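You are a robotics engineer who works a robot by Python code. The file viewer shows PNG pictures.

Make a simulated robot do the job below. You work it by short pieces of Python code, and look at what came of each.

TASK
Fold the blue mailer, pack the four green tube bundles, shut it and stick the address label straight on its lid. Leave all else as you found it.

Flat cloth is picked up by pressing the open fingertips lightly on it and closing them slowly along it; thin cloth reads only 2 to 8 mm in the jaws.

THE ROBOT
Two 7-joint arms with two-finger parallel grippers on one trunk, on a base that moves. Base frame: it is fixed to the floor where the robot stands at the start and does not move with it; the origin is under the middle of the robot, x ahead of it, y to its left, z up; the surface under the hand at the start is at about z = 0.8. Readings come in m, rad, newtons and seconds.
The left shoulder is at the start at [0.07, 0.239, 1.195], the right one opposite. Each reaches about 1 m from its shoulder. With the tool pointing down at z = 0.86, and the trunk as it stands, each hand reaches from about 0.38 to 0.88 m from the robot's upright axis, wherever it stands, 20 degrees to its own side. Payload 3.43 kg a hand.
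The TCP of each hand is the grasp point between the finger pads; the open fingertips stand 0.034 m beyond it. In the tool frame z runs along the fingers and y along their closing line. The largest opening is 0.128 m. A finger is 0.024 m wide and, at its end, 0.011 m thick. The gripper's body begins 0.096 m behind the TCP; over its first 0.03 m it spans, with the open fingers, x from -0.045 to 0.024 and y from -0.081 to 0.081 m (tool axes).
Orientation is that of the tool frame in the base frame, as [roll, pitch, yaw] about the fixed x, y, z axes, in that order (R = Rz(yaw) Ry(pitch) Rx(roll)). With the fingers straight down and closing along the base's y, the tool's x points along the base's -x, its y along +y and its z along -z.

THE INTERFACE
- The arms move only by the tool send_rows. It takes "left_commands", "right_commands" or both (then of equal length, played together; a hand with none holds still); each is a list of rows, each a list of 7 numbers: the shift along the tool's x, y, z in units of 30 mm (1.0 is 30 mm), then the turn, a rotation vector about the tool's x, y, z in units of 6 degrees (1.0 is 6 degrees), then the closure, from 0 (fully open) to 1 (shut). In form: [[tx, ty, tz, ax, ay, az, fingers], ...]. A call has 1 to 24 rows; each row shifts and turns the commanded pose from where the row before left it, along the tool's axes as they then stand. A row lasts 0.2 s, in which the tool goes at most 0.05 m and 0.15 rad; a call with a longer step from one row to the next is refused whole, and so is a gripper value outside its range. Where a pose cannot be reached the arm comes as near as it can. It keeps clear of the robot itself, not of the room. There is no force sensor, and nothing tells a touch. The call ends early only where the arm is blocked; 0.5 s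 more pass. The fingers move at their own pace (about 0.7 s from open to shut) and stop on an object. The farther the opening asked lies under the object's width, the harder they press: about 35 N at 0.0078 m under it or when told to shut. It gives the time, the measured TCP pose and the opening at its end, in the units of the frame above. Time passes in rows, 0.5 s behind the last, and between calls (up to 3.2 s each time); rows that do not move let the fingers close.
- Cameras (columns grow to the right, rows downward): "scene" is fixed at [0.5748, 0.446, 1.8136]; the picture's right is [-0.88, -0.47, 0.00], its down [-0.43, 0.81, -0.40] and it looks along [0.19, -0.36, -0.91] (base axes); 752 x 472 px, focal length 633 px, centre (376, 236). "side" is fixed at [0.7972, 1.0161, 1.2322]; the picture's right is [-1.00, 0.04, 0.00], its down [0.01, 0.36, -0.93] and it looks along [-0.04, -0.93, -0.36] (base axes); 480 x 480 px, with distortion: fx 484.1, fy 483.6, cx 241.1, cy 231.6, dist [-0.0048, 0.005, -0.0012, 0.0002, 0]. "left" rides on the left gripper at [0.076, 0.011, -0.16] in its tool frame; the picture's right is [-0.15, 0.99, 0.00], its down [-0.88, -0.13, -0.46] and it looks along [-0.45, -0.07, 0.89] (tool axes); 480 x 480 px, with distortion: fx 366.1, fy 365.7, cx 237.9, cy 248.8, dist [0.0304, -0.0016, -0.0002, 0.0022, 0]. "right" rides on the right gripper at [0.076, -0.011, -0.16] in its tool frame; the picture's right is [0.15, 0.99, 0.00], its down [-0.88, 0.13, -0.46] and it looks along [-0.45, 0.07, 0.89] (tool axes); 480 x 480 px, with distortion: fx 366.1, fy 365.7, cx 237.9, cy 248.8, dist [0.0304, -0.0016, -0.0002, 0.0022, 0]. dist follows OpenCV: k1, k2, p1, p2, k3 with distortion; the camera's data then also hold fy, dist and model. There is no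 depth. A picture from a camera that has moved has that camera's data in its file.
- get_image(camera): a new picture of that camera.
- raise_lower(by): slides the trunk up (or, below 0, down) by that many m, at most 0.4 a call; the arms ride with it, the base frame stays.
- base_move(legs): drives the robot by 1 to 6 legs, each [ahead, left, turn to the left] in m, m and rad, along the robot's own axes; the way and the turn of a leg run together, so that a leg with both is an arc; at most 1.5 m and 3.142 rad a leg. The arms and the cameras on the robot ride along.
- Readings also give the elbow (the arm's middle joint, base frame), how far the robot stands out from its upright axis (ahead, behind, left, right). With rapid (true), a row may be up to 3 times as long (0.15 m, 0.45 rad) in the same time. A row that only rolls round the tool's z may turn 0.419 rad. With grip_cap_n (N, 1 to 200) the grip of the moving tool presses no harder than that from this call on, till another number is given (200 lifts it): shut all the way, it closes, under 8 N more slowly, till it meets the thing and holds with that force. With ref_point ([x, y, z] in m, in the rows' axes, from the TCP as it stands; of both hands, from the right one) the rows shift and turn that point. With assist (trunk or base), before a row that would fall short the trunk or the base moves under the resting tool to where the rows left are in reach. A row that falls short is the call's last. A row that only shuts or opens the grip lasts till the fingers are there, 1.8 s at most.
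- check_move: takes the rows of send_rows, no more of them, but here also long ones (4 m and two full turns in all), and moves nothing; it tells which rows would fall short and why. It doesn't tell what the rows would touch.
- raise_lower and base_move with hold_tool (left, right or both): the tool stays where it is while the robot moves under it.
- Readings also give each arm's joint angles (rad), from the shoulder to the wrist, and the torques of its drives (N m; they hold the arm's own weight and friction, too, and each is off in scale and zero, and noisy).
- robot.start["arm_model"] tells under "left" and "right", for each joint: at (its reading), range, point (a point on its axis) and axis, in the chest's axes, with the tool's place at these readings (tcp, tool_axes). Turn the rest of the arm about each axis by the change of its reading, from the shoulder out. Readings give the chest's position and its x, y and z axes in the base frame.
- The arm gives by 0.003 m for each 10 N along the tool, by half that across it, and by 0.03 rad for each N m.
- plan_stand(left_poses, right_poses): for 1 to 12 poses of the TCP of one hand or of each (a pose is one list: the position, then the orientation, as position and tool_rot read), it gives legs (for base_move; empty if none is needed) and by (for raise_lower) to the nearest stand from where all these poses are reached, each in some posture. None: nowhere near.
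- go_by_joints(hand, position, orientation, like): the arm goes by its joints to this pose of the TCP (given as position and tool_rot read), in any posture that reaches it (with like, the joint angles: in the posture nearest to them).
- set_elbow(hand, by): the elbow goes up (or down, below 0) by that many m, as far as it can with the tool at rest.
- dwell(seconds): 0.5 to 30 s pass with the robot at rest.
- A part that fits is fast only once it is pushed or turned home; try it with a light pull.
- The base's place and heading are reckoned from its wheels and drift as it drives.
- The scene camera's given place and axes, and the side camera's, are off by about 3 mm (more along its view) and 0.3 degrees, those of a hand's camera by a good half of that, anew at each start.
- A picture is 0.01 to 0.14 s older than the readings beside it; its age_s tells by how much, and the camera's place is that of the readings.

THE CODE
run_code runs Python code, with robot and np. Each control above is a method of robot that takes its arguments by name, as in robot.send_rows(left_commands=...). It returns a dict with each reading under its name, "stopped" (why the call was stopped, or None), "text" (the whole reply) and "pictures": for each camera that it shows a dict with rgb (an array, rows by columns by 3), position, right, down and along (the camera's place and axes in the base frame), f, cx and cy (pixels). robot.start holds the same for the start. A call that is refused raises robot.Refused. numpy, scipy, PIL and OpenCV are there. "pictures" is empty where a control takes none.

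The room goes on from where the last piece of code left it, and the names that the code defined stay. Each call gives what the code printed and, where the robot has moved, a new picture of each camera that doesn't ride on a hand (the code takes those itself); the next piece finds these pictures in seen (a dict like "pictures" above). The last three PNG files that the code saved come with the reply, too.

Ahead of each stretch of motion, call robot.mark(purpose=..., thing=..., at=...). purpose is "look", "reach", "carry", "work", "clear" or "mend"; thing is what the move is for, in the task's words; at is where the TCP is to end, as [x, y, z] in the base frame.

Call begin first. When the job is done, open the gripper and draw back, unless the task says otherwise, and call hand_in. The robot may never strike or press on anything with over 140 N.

Request:
begin()

```text
The code runs in /workdir/runs/start0.
t: 0.0
left_position: [0.5718, 0.3792, 1.0979]
left_tool_rot: [-3.141, -0.002, -3.141]
left_grip_width: 0.1278
left_joint angles: [1.539, 0.984, -1.127, 1.789, -1.496, 1.979, -2.325]
left_joint torques: [15.71, -0.3, 12.94, -1.92, 0.39, 0.22, -0.03]
left_elbow: [0.3336, 0.5808, 1.2038]
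right_position: [0.5053, -0.1279, 1.0772]
right_tool_rot: [-3.141, -0.002, 3.141]
right_grip_width: 0.128
right_joint angles: [1.709, 0.599, -1.398, 2.046, -1.354, 1.74, -1.667]
right_joint torques: [24.5, -1.47, 8.82, -1.69, -0.42, -0.01, -0.02]
right_elbow: [0.4375, -0.4568, 1.2521]
trunk travel left (down, up): [-0.675, 0.265]
robot x, y, heading: [-0.003, 0.0031, -0.003]
stands out: [0.629, 0.299, 0.664, 0.526]
chest position: [0.0047, 0.002, 1.1947]
chest axes: [[1.0, 0.0, -0.0041], [0.0, 1.0, -0.0008], [0.0041, 0.0008, 1.0]]
at 0 s; pictures: scene, side
```

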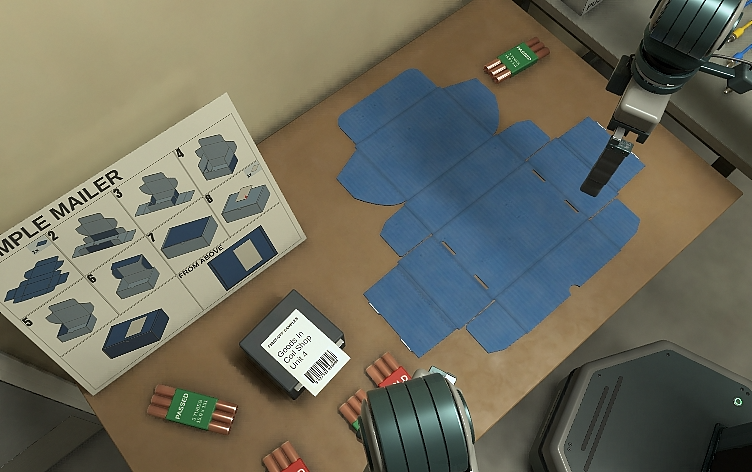

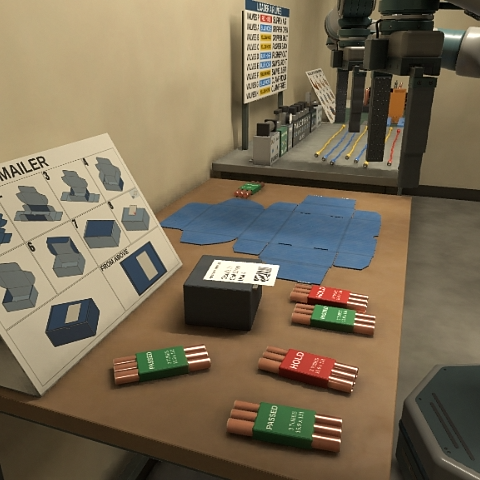

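```python
import numpy as np, cv2
from PIL import Image
print(robot.start.keys())
for k,v in robot.start.items():
    if k not in('pictures','text'): print(k, v)
P=robot.start['pictures']
for c in P:
    print(c,{k:v for k,v in P[c].items() if k!='rgb'})
L=robot.get_image(camera='left'); R=robot.get_image(camera='right')
print(L.keys())
im=P['scene']['rgb']
Image.fromarray(im).resize((1880,1180),Image.LANCZOS).save('scene_big.png')
l=L['pictures']['left'];r=R['pictures']['right']
print({k:v for k,v in l.items() if k!='rgb'})
Image.fromarray(np.hstack([l['rgb'],r['rgb']])).resize((1920,960),Image.LANCZOS).save('hands.png')
Image.fromarray(P['side']['rgb']).resize((1440,1440),Image.LANCZOS).save('side_big.png')
```

```text
dict_keys(['stopped', 'text', 't', 'left_position', 'left_tool_rot', 'left_grip_width', 'left_joint angles', 'left_joint torques', 'left_elbow', 'right_position', 'right_tool_rot', 'right_grip_width', 'right_joint angles', 'right_joint torques', 'right_elbow', 'trunk travel left (down, up)', 'robot x, y, heading', 'stands out', 'chest position', 'chest axes', 'pictures', 'arm_model'])
stopped None
t 0.0
left_position [0.5718, 0.3792, 1.0979]
left_tool_rot [-3.141, -0.002, -3.141]
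left_grip_width 0.1278
left_joint angles [1.539, 0.984, -1.127, 1.789, -1.496, 1.979, -2.325]
left_joint torques [15.71, -0.3, 12.94, -1.92, 0.39, 0.22, -0.03]
left_elbow [0.3336, 0.5808, 1.2038]
right_position [0.5053, -0.1279, 1.0772]
right_tool_rot [-3.141, -0.002, 3.141]
right_grip_width 0.128
right_joint angles [1.709, 0.599, -1.398, 2.046, -1.354, 1.74, -1.667]
right_joint torques [24.5, -1.47, 8.82, -1.69, -0.42, -0.01, -0.02]
right_elbow [0.4375, -0.4568, 1.2521]
trunk travel left (down, up) [-0.675, 0.265]
robot x, y, heading [-0.003, 0.0031, -0.003]
stands out [0.629, 0.299, 0.664, 0.526]
chest position [0.0047, 0.002, 1.1947]
chest axes [[1.0, 0.0, -0.0041], [0.0, 1.0, -0.0008], [0.0041, 0.0008, 1.0]]
arm_model {'left': {'at': [1.53955, 0.98419, -1.12818, 1.78931, -1.49575, 1.97885, -2.32425], 'range': [[-1.15192, 2.96706], [-0.40143, 2.56563], [-2.56563, 2.56563], [0.03491, 2.51327], [-2.86234, 2.86234], [-2.00713, 2.00713], [-3.00197, 3.00197]], 'point': [[0.0651, 0.1623, 0.0008], [0.0651, 0.2385, 0.0008], [0.1362, 0.3455, -0.001], [0.3271, 0.5789, 0.008], [0.4176, 0.5298, 0.0535], [0.5608, 0.3767, 0.1453], [0.5612, 0.3767, 0.0903]], 'axis': [[0.0, -1.0, -0.0008], [0.0272, -0.0008, 0.9996], [-0.5534, -0.8328, 0.0144], [0.332, -0.2364, -0.9132], [-0.6258, 0.6692, -0.4008], [0.7287, 0.6848, 0.0056], [-0.0071, -0.0007, 1.0]], 'slides': [False, False, False, False, False, False, False], 'tcp': [0.5625, 0.3768, -0.0907], 'tool_axes': [[-1.0, -0.0009, -0.0071], [-0.0009, 1.0, 0.0007], [0.0071, 0.0007, -1.0]]}, 'right': {'at': [1.70938, 0.59952, -1.39731, 2.04518, -1.35438, 1.73974, -1.66766], 'range': [[-1.15192, 2.96706], [-0.40143, 2.56563], [-2.56563, 2.56563], [0.03491, 2.51327], [-2.86234, 2.86234], [-2.00713, 2.00713], [-3.00197, 3.00197]], 'point': [[0.0651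, -0.1643, 0.0005], [0.0651, -0.2404, 0.0004], [0.1702, -0.3129, 0.0155], [0.4324, -0.4556, 0.0587], [0.4741, -0.3542, 0.0841], [0.4957, -0.1297, 0.1229], [0.4961, -0.1297, 0.0679]], 'axis': [[0.0, -1.0, -0.0008], [0.1421, 0.0008, -0.9898], [0.8172, -0.5643, 0.1169], [-0.2364, -0.1433, 0.961], [0.0942, 0.981, 0.1695], [-0.9953, 0.0968, -0.007], [0.0072, 0.0007, -1.0]], 'slides': [False, False, False, False, False, False, False], 'tcp': [0.4973, -0.1295, -0.1131], 'tool_axes': [[-1.0, 0.0001, -0.0072], [0.0001, 1.0, 0.0007], [0.0072, 0.0007, -1.0]]}}
scene {'position': array([0.5748, 0.446 , 1.8136]), 'right': array([-0.8809, -0.4732,  0.    ]), 'down': array([-0.4328,  0.8057, -0.4045]), 'along': array([ 0.1914, -0.3563, -0.9145]), 'f': 632.6, 'cx': 376.0, 'cy': 236.0, 'age_s': 0.04}
right {'position': array([ 0.43  , -0.1391,  1.2369]), 'right': array([-0.147 ,  0.9891, -0.0019]), 'down': array([0.8812, 0.1318, 0.4541]), 'along': array([ 0.4494,  0.0651, -0.8909]), 'f': 366.1, 'cx': 237.9, 'cy': 248.8, 'fy': 365.7, 'dist': array([ 0.0304, -0.0016, -0.0002,  0.0022,  0.    ]), 'model': 'radial', 'age_s': 0.024}
left {'position': array([0.4958, 0.3904, 1.257 ]), 'right': array([ 1.445e-01,  9.895e-01, -4.000e-04]), 'down': array([ 0.8799, -0.1283,  0.4576]), 'along': array([ 0.4527, -0.0666, -0.8892]), 'f': 366.1, 'cx': 237.9, 'cy': 248.8, 'fy': 365.7, 'dist': array([ 0.0304, -0.0016, -0.0002,  0.0022,  0.    ]), 'model': 'radial', 'age_s': 0.025}
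side {'position': array([0.7972, 1.0161, 1.2322]), 'right': array([-0.9992,  0.0401,  0.    ]), 'down': array([ 0.0146,  0.3627, -0.9318]), 'along': array([-0.0374, -0.931 , -0.363 ]), 'f': 484.1, 'cx': 241.1, 'cy': 231.6, 'fy': 483.6, 'dist': array([-0.0048,  0.005 , -0.0012,  0.0002,  0.    ]), 'model': 'radial', 'age_s': 0.037}
dict_keys(['stopped', 'text', 'taken', 'pictures'])
{'position': array([0.4958, 0.3904, 1.257 ]), 'right': array([ 1.445e-01,  9.895e-01, -4.000e-04]), 'down': array([ 0.8799, -0.1283,  0.4576]), 'along': array([ 0.4527, -0.0666, -0.8892]), 'f': 366.1, 'cx': 237.9, 'cy': 248.8, 'fy': 365.7, 'dist': array([ 0.0304, -0.0016, -0.0002,  0.0022,  0.    ]), 'model': 'radial', 'age_s': 0.025}
at 0 s; pictures: scene_big.png, hands.png, side_big.png
```

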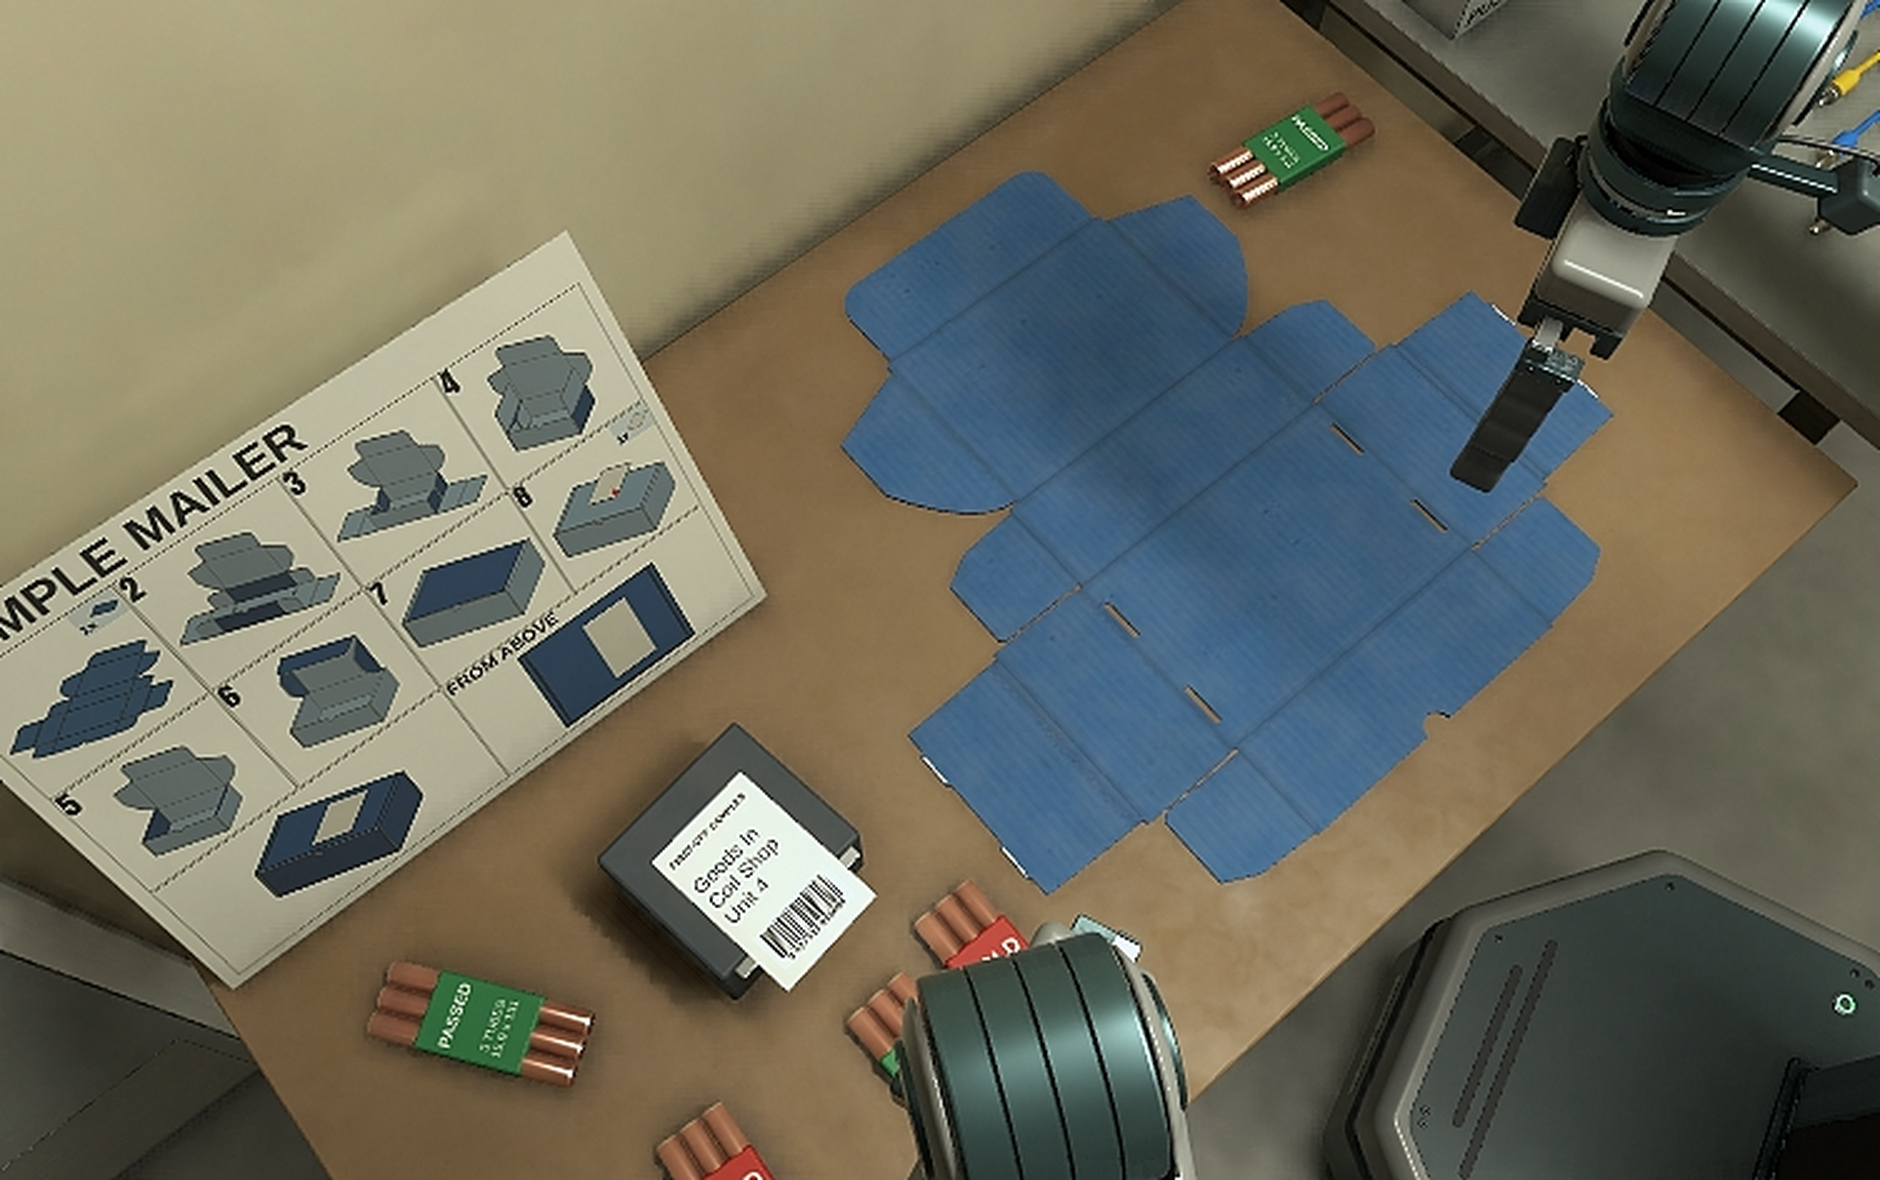

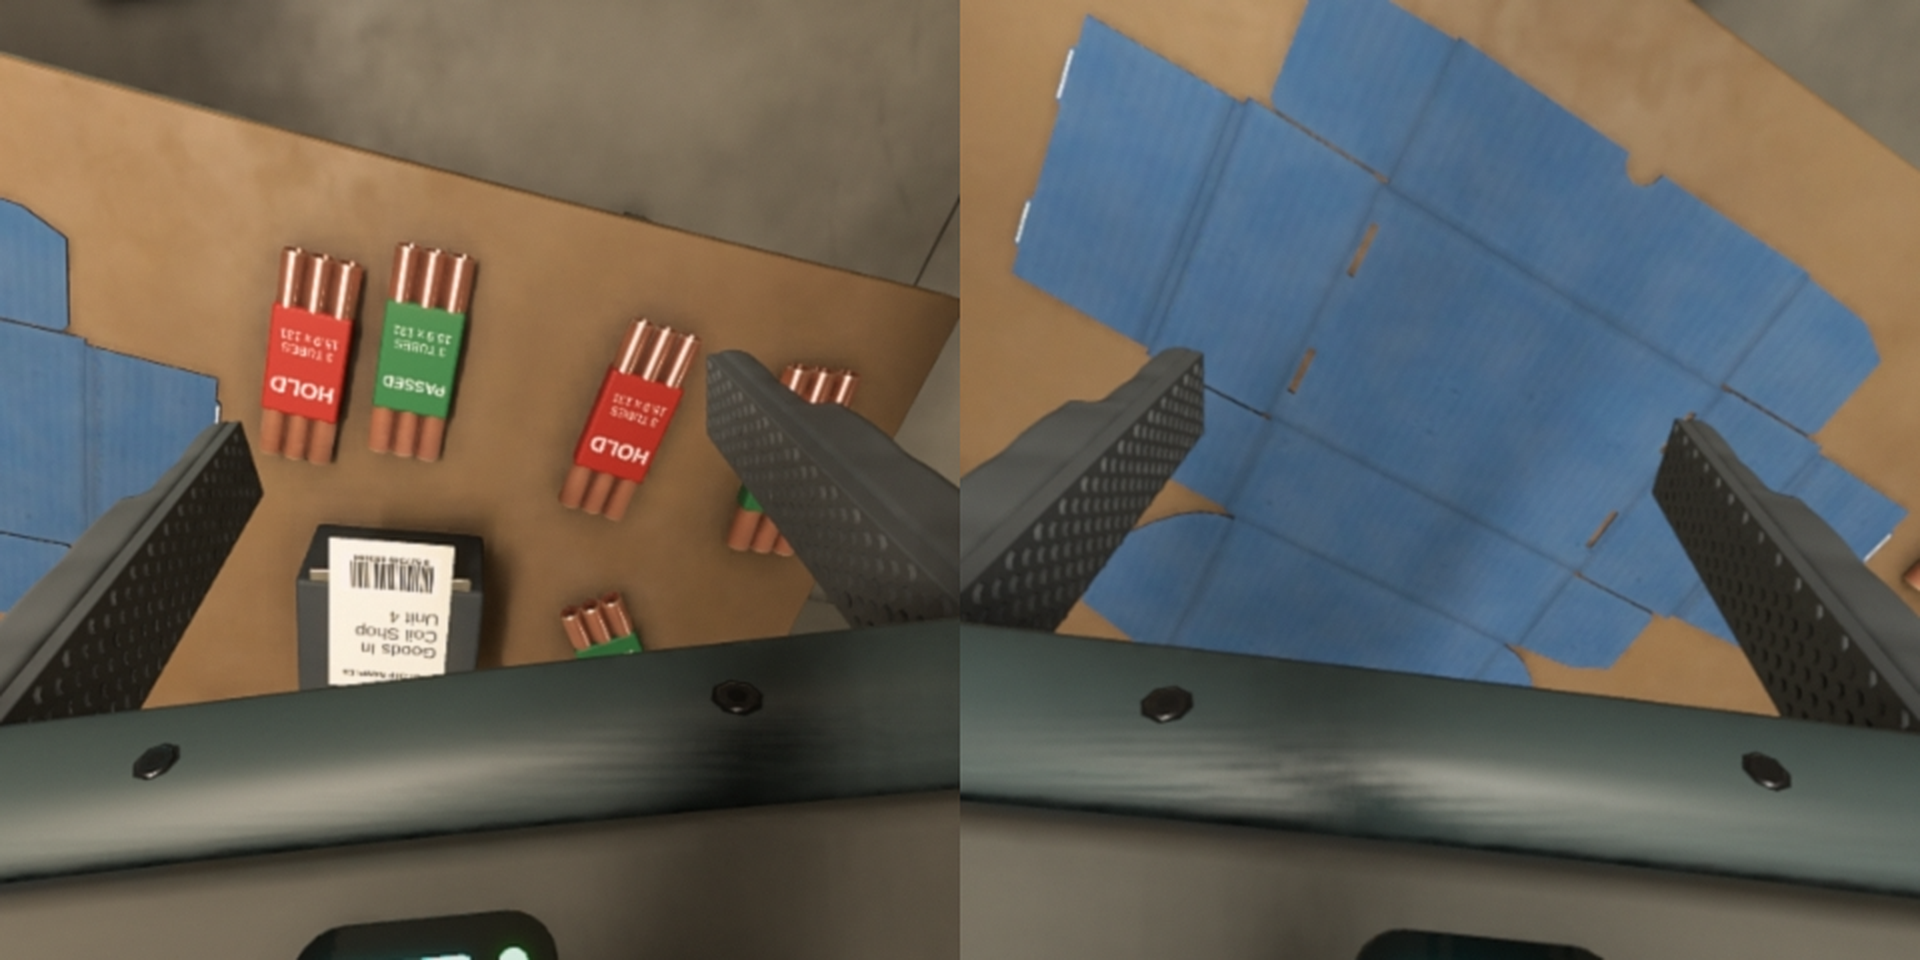

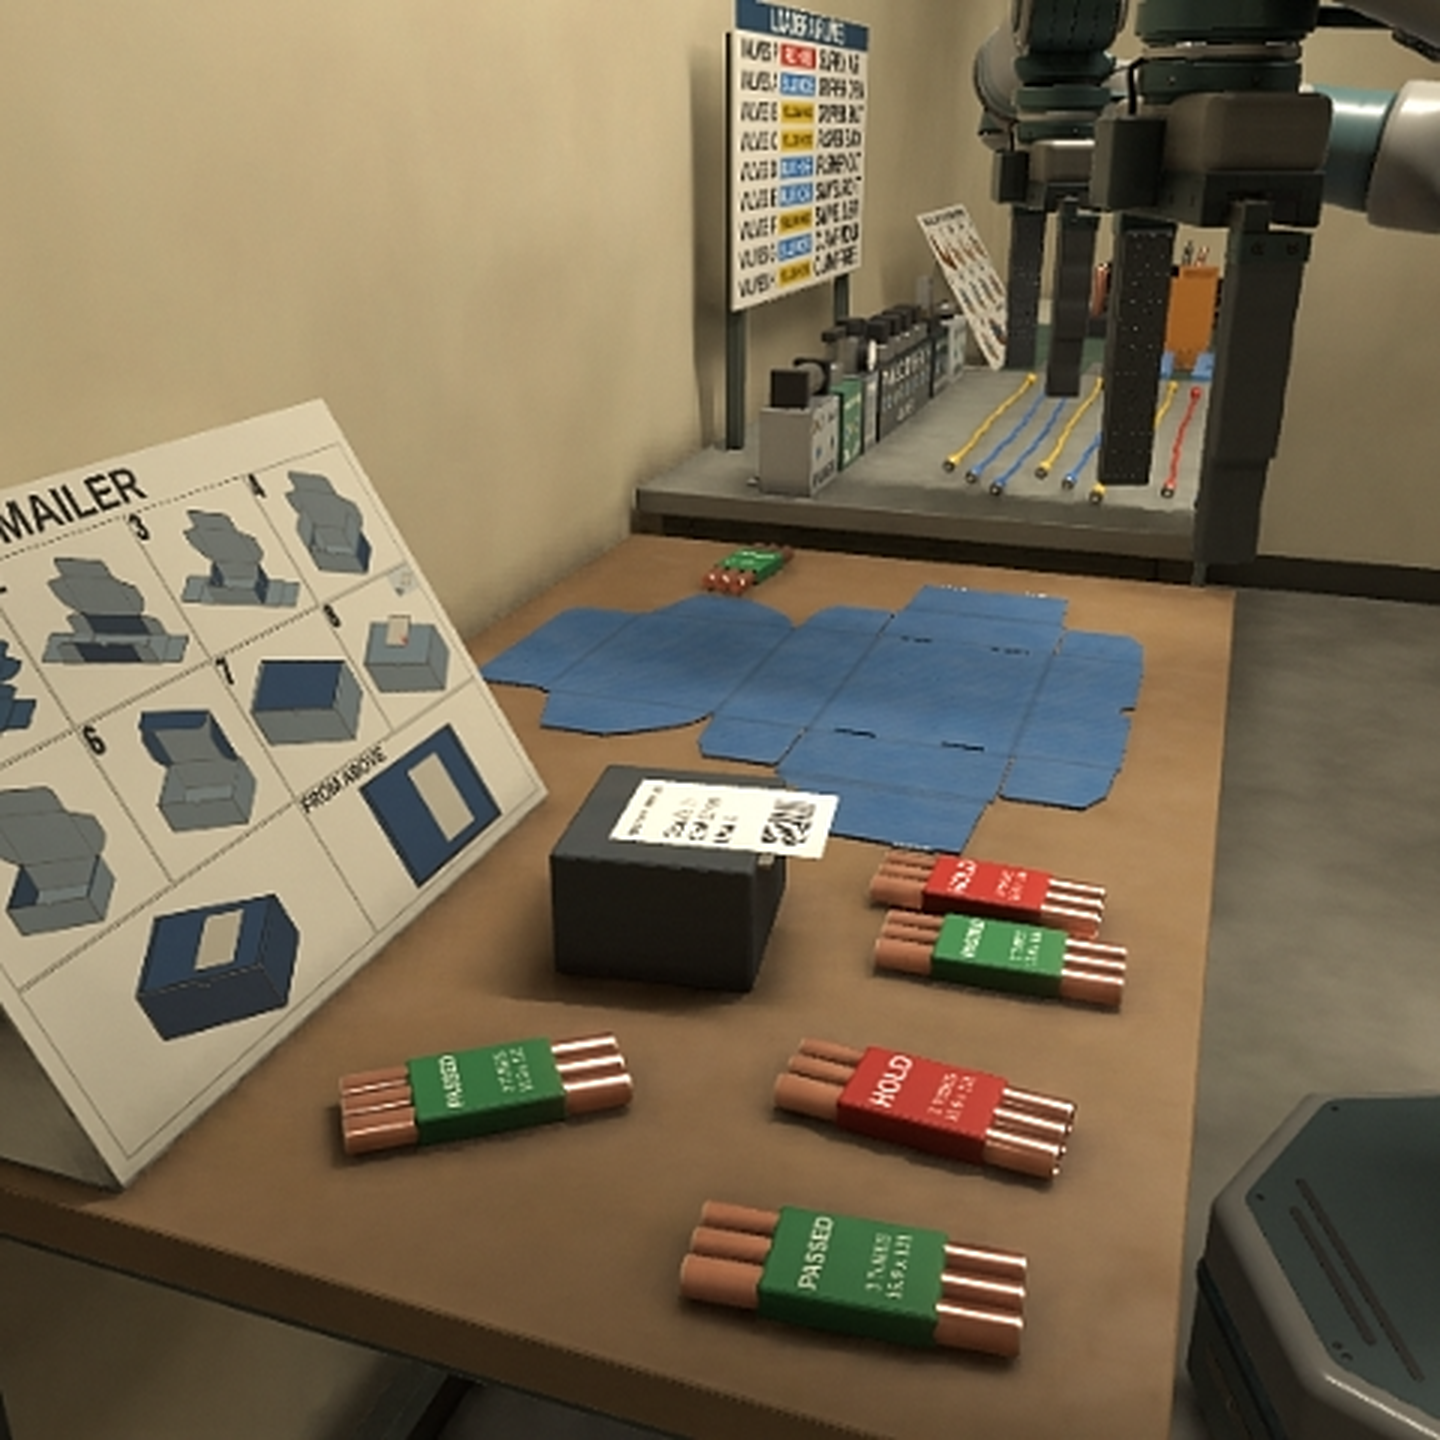

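```python
from scipy.spatial.transform import Rotation as Rot
from PIL import ImageDraw
def proj(c,pts):
    pts=np.atleast_2d(np.array(pts,float)); d=pts-c['position']
    x=d@c['right']; y=d@c['down']; z=d@c['along']
    x=x/z;y=y/z
    if 'dist' in c:
        k1,k2,p1,p2,k3=c['dist']; r2=x*x+y*y
        f=1+k1*r2+k2*r2*r2+k3*r2**3
        x,y=x*f+2*p1*x*y+p2*(r2+2*x*x), y*f+p1*(r2+2*y*y)+2*p2*x*y
    return np.stack([c['cx']+c['f']*x,c['cy']+c.get('fy',c['f'])*y],-1)
def ray(c,u,v):
    x=(u-c['cx'])/c['f']; y=(v-c['cy'])/c.get('fy',c['f'])
    if 'dist' in c:
        K=np.array([[c['f'],0,c['cx']],[0,c['fy'],c['cy']],[0,0,1.]])
        x,y=cv2.undistortPoints(np.array([[[u,v]]],float),K,np.array(c['dist'],float))[0,0]
    d=x*c['right']+y*c['down']+c['along']; return d/np.linalg.norm(d)
def onz(c,u,v,z):
    d=ray(c,u,v); return c['position']+d*(z-c['position'][2])/d[2]
def tri(obs):
    A=np.zeros((3,3));b=np.zeros(3)
    for c,u,v in obs:
        d=ray(c,u,v);M=np.eye(3)-np.outer(d,d);A+=M;b+=M@c['position']
    p=np.linalg.solve(A,b)
    return p,[np.round(proj(c,p)[0]-[u,v],1) for c,u,v in obs]
def ortho(c,z,x0,x1,y0,y1,res=0.0007,grid=0.05):
    xs=np.arange(x1,x0,-res); ys=np.arange(y1,y0,-res)
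    X,Y=np.meshgrid(xs,ys,indexing='ij')
    uv=proj(c,np.stack([X.ravel(),Y.ravel(),np.full(X.size,z)],-1)).reshape(X.shape+(2,)).astype(np.float32)
    im=cv2.remap(np.ascontiguousarray(c['rgb']),uv[...,0],uv[...,1],cv2.INTER_CUBIC)
    if grid:
        for x in np.arange(np.ceil(x0/grid)*grid,x1,grid):
            r=int(round((x1-x)/res)); im[min(r,im.shape[0]-1),::6]=(255,255,0); cv2.putText(im,'%.2f'%x,(2,r-2),0,0.45,(255,255,255),1)
        for y in np.arange(np.ceil(y0/grid)*grid,y1,grid):
            r=int(round((y1-y)/res)); im[::6,min(r,im.shape[1]-1)]=(255,255,0); cv2.putText(im,'%.2f'%y,(r+2,14),0,0.45,(255,255,255),1)
    return im
def save(im,n): Image.fromarray(im).save(n)
def crop(c,u0,v0,u1,v1,s):
    im=c['rgb'] if isinstance(c,dict) else c
    return np.array(Image.fromarray(np.ascontiguousarray(im[v0:v1,u0:u1])).resize((int((u1-u0)*s),int((v1-v0)*s)),Image.BICUBIC))
S0=P['scene'];D0=P['side'];L0=l;R0=r
save(ortho(S0,0.8,0.4,1.15,-0.55,0.75),'o_scene.png')
save(crop(S0,0,85,315,400,5),'sheet.png')
save(ortho(R0,0.8,0.4,1.0,-0.45,0.3,0.0005),'o_r.png')
```

```text
at 0 s; pictures: o_scene.png, sheet.png, o_r.png
```

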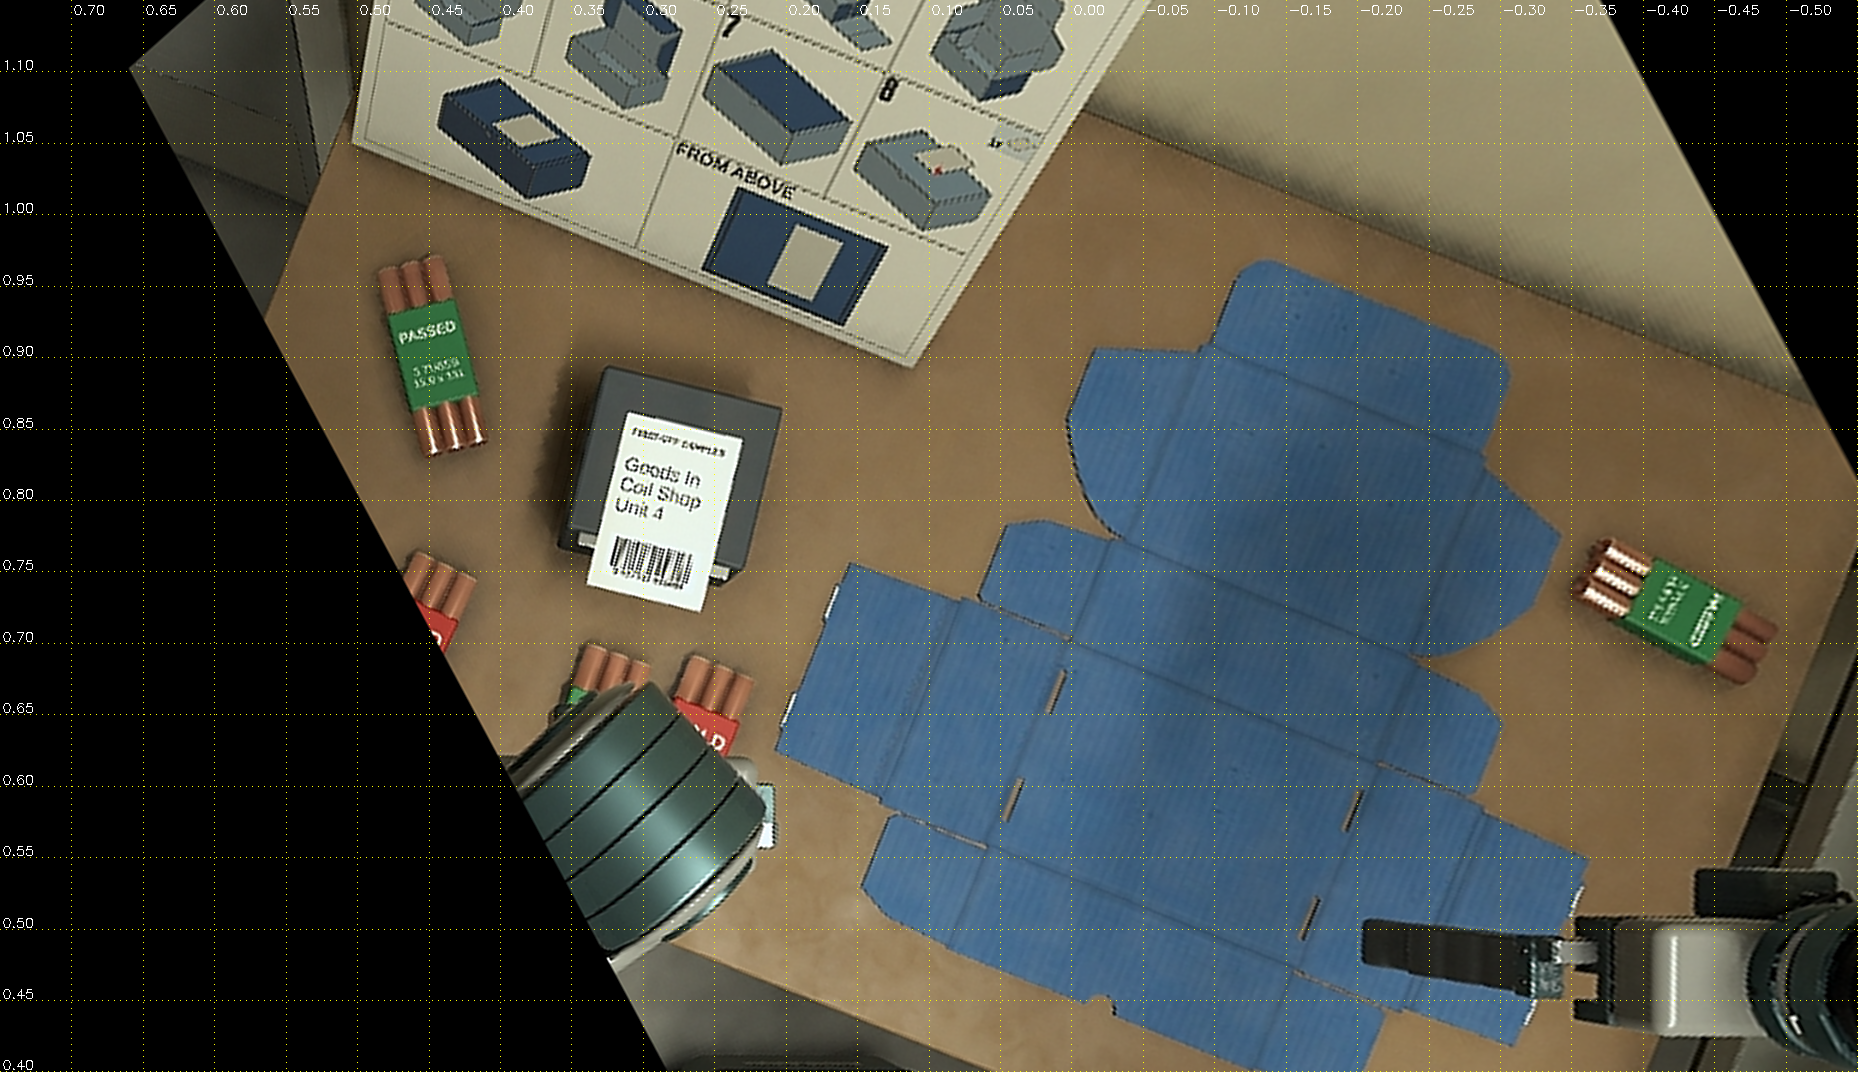

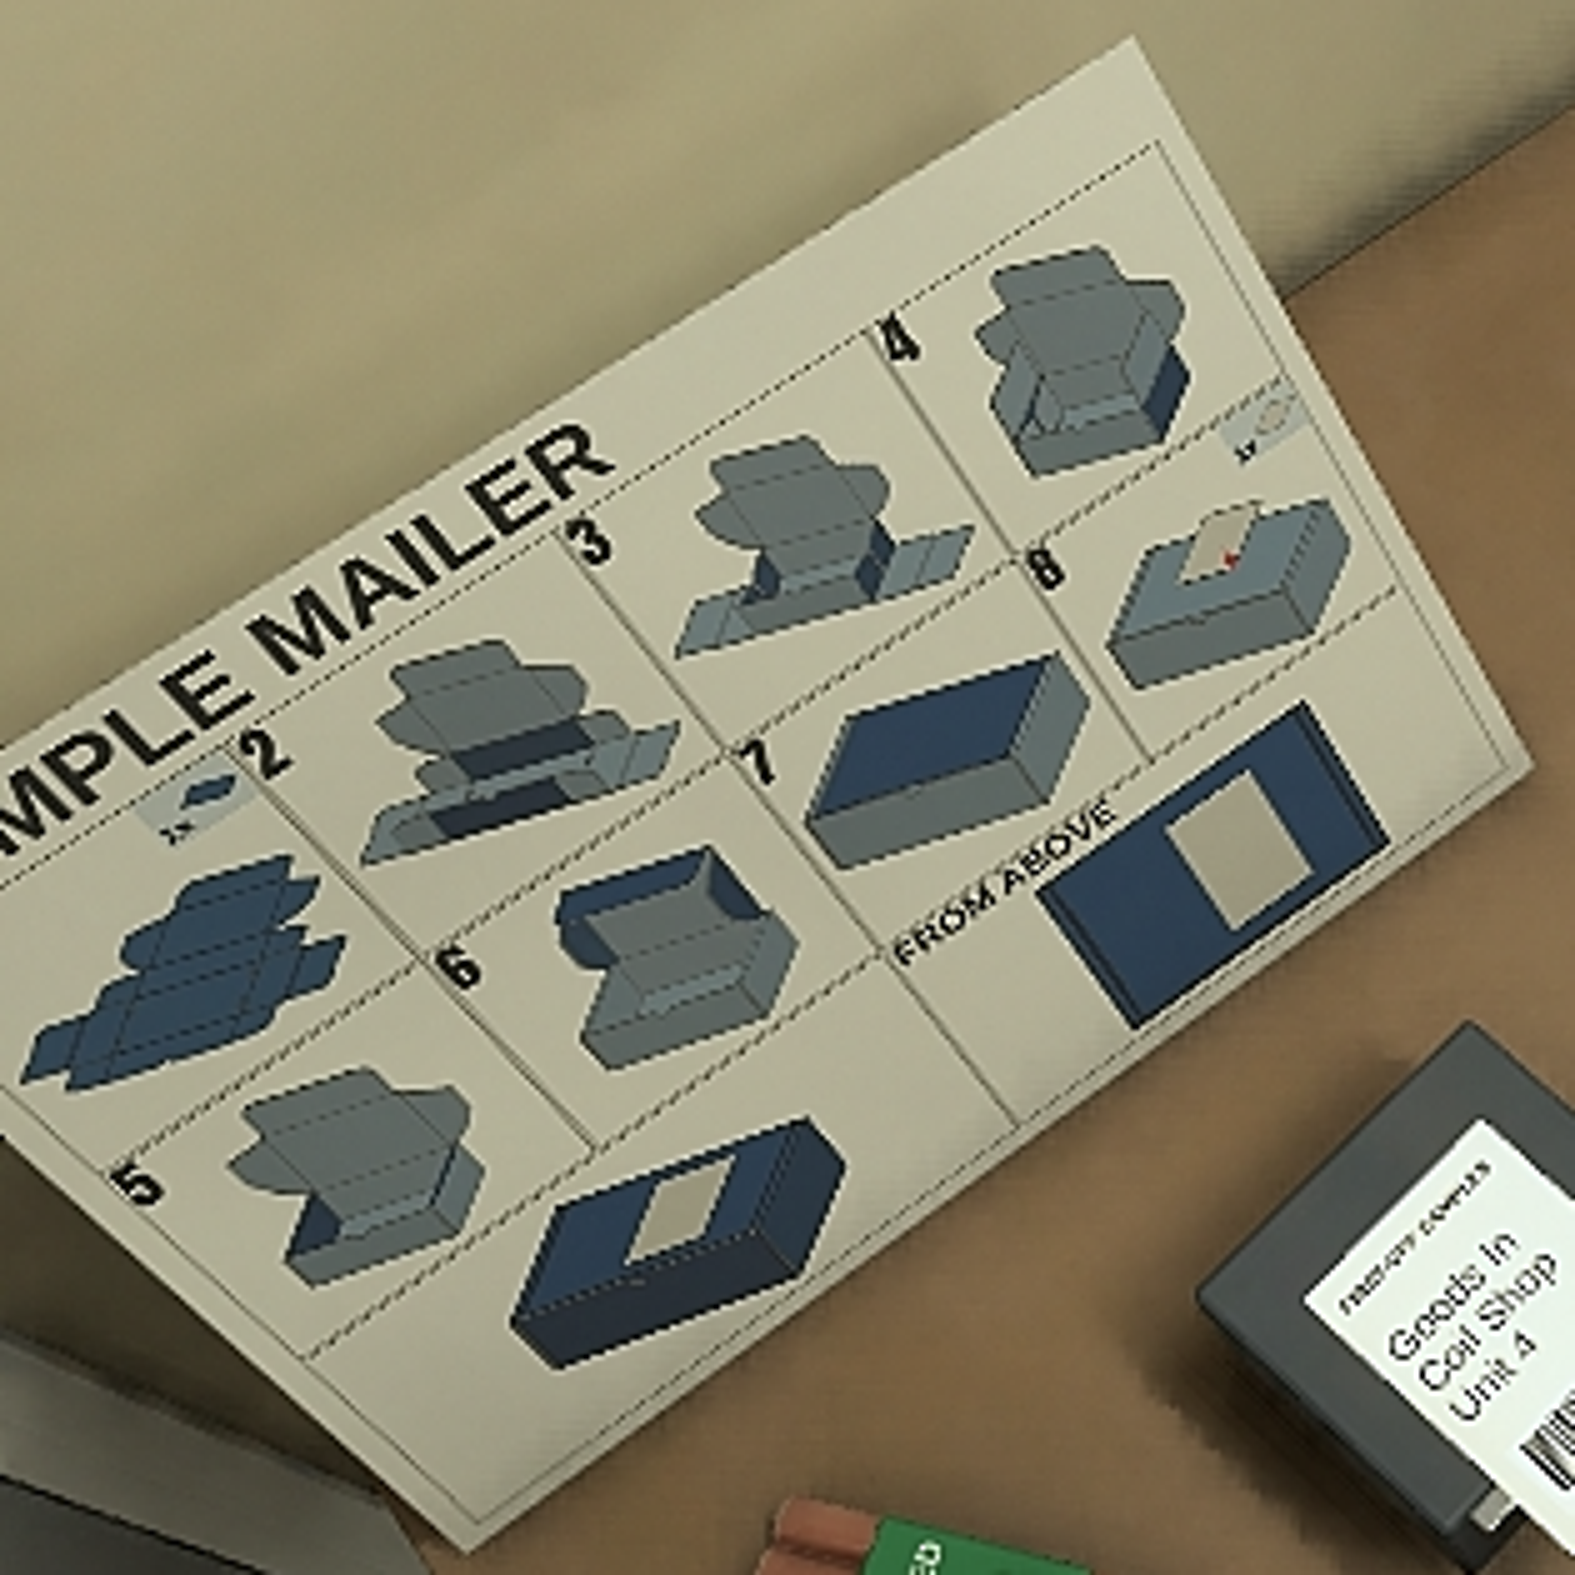

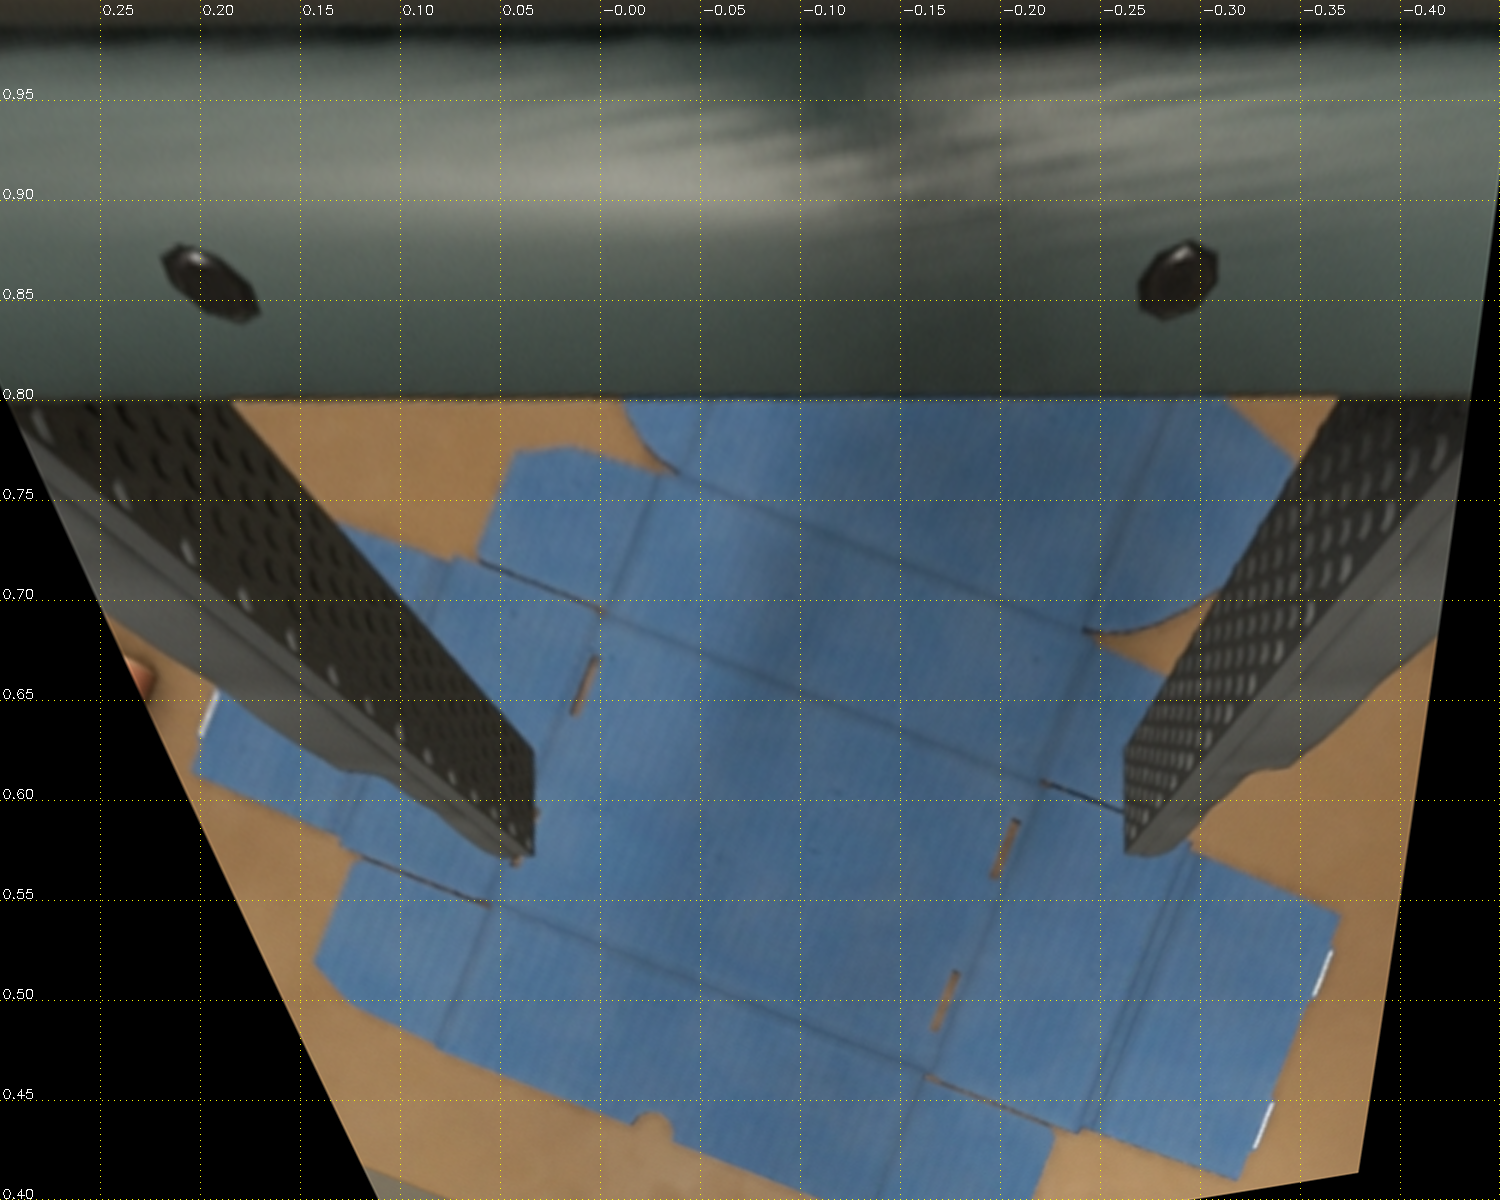

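```python
def sb(U,V): return (S0,(U+.5)/2.5-.5,(V+.5)/2.5-.5)
def rb(U,V): return (R0,(U-960+.5)/2-.5,(V+.5)/2-.5)
def lb(U,V): return (L0,(U+.5)/2-.5,(V+.5)/2-.5)
def db(U,V): return (D0,(U+.5)/3-.5,(V+.5)/3-.5)
pts={'slotLfar':[sb(1122,620),rb(1602,530),db(855,733)],
'slotLnear':[sb(1203,704),db(963,746)],
'slotRfar':[sb(1347,438),rb(1302,371),db(916,639)],
'slotRnear':[sb(1430,515),rb(1362,251),db(1009,651)],
'Lflap near corner':[sb(1047,893),rb(1908,511),db(961,852),lb(217,378)],
'Rflap far corner':[sb(1472,292),rb(1014,271),db(924,586)],
'Rflap near corner':[sb(1613,413),rb(1087,15),db(1067,599)],
'label near left':[sb(790,991),lb(455,545),db(823,857)],
'label near right':[sb(876,896),lb(329,537),db(838,796)],
'label far left':[sb(652,858),db(611,839)],
'label far right':[sb(739,771),db(641,780)],
'tablecorner':[sb(1857,485),db(1235,590)],
}
for k,v in pts.items():
    p,e=tri(v);print(k,p.round(4),e)
    if len(v)>2:
        for i in range(len(v)):
            for j in range(i): print('    ',i,j,tri([v[i],v[j]])[0].round(4))
save(crop(D0,150,180,400,300,7),'a.png')
save(crop(S0,325,60,655,370,5),'b.png')
```

```text
slotLfar [0.6599 0.0096 0.8044] [array([ 3.5, -0.3]), array([1.2, 3. ]), array([-0.9,  1.5])]
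     1 0 [0.6639 0.0096 0.7932]
     2 0 [0.6617 0.0169 0.8118]
     2 1 [0.6563 0.0061 0.8059]
slotLnear [0.5868 0.0471 0.8129] [array([1.5, 1.4]), array([-1.5, -0.3])]
slotRfar [ 0.5781 -0.1984  0.8066] [array([ 3.5, -1.1]), array([1.8, 3.9]), array([-0.2,  1.3])]
     1 0 [ 0.5816 -0.2046  0.7867]
     2 0 [ 0.5812 -0.1878  0.8143]
     2 1 [ 0.5752 -0.2013  0.8083]
slotRnear [ 0.5022 -0.1689  0.8053] [array([ 3.5, -1.2]), array([2.5, 3. ]), array([-0.6,  1.1])]
     1 0 [ 0.504  -0.1741  0.7866]
     2 0 [ 0.5053 -0.1588  0.8123]
     2 1 [ 0.4995 -0.172   0.807 ]
Lflap near corner [0.6176 0.2048 0.8038] [array([5. , 0.7]), array([0.9, 4. ]), array([-1.4,  1.8]), array([0.3, 0.4])]
     1 0 [0.6209 0.2073 0.7944]
     2 0 [0.6207 0.2108 0.8118]
     2 1 [0.6128 0.2001 0.8047]
     3 0 [0.6238 0.2005 0.7862]
     3 1 [0.6156 0.2038 0.8007]
     3 2 [0.6156 0.2066 0.8085]
Rflap far corner [ 0.5433 -0.3619  0.8067] [array([ 3.2, -1.5]), array([3.4, 3.6]), array([-0.1,  0.8])]
     1 0 [ 0.547  -0.3805  0.7766]
     2 0 [ 0.5463 -0.3504  0.813 ]
     2 1 [ 0.5409 -0.3655  0.8075]
Rflap near corner [ 0.414  -0.3105  0.808 ] [array([ 4. , -1.6]), array([5., 5.]), array([-0.5,  0.7])]
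     1 0 [ 0.4111 -0.3314  0.7698]
     2 0 [ 0.4183 -0.2984  0.8143]
     2 1 [ 0.411  -0.3148  0.8087]
label near left [0.7215 0.346  0.8792] [array([3.8, 1.1]), array([1.4, 2.6]), array([-1.6,  0.6])]
     1 0 [0.7308 0.3436 0.8567]
     2 0 [0.7229 0.3486 0.8825]
     2 1 [0.7183 0.3446 0.879 ]
label near right [0.7049 0.2732 0.8797] [array([3.8, 0.5]), array([2.1, 2.6]), array([-1.2,  0.5])]
     1 0 [0.712  0.2688 0.861 ]
     2 0 [0.7065 0.2767 0.8831]
     2 1 [0.7021 0.271  0.879 ]
label far left [0.8345 0.3198 0.8812] [array([2.6, 2. ]), array([-3. , -0.9])]
label far right [0.8179 0.2487 0.8824] [array([1.8, 1.4]), array([-1.9, -0.5])]
tablecorner [ 0.2456 -0.3248  0.8129] [array([1.1, 0.9]), array([-0.8, -0.1])]
at 0 s; pictures: a.png, b.png
```

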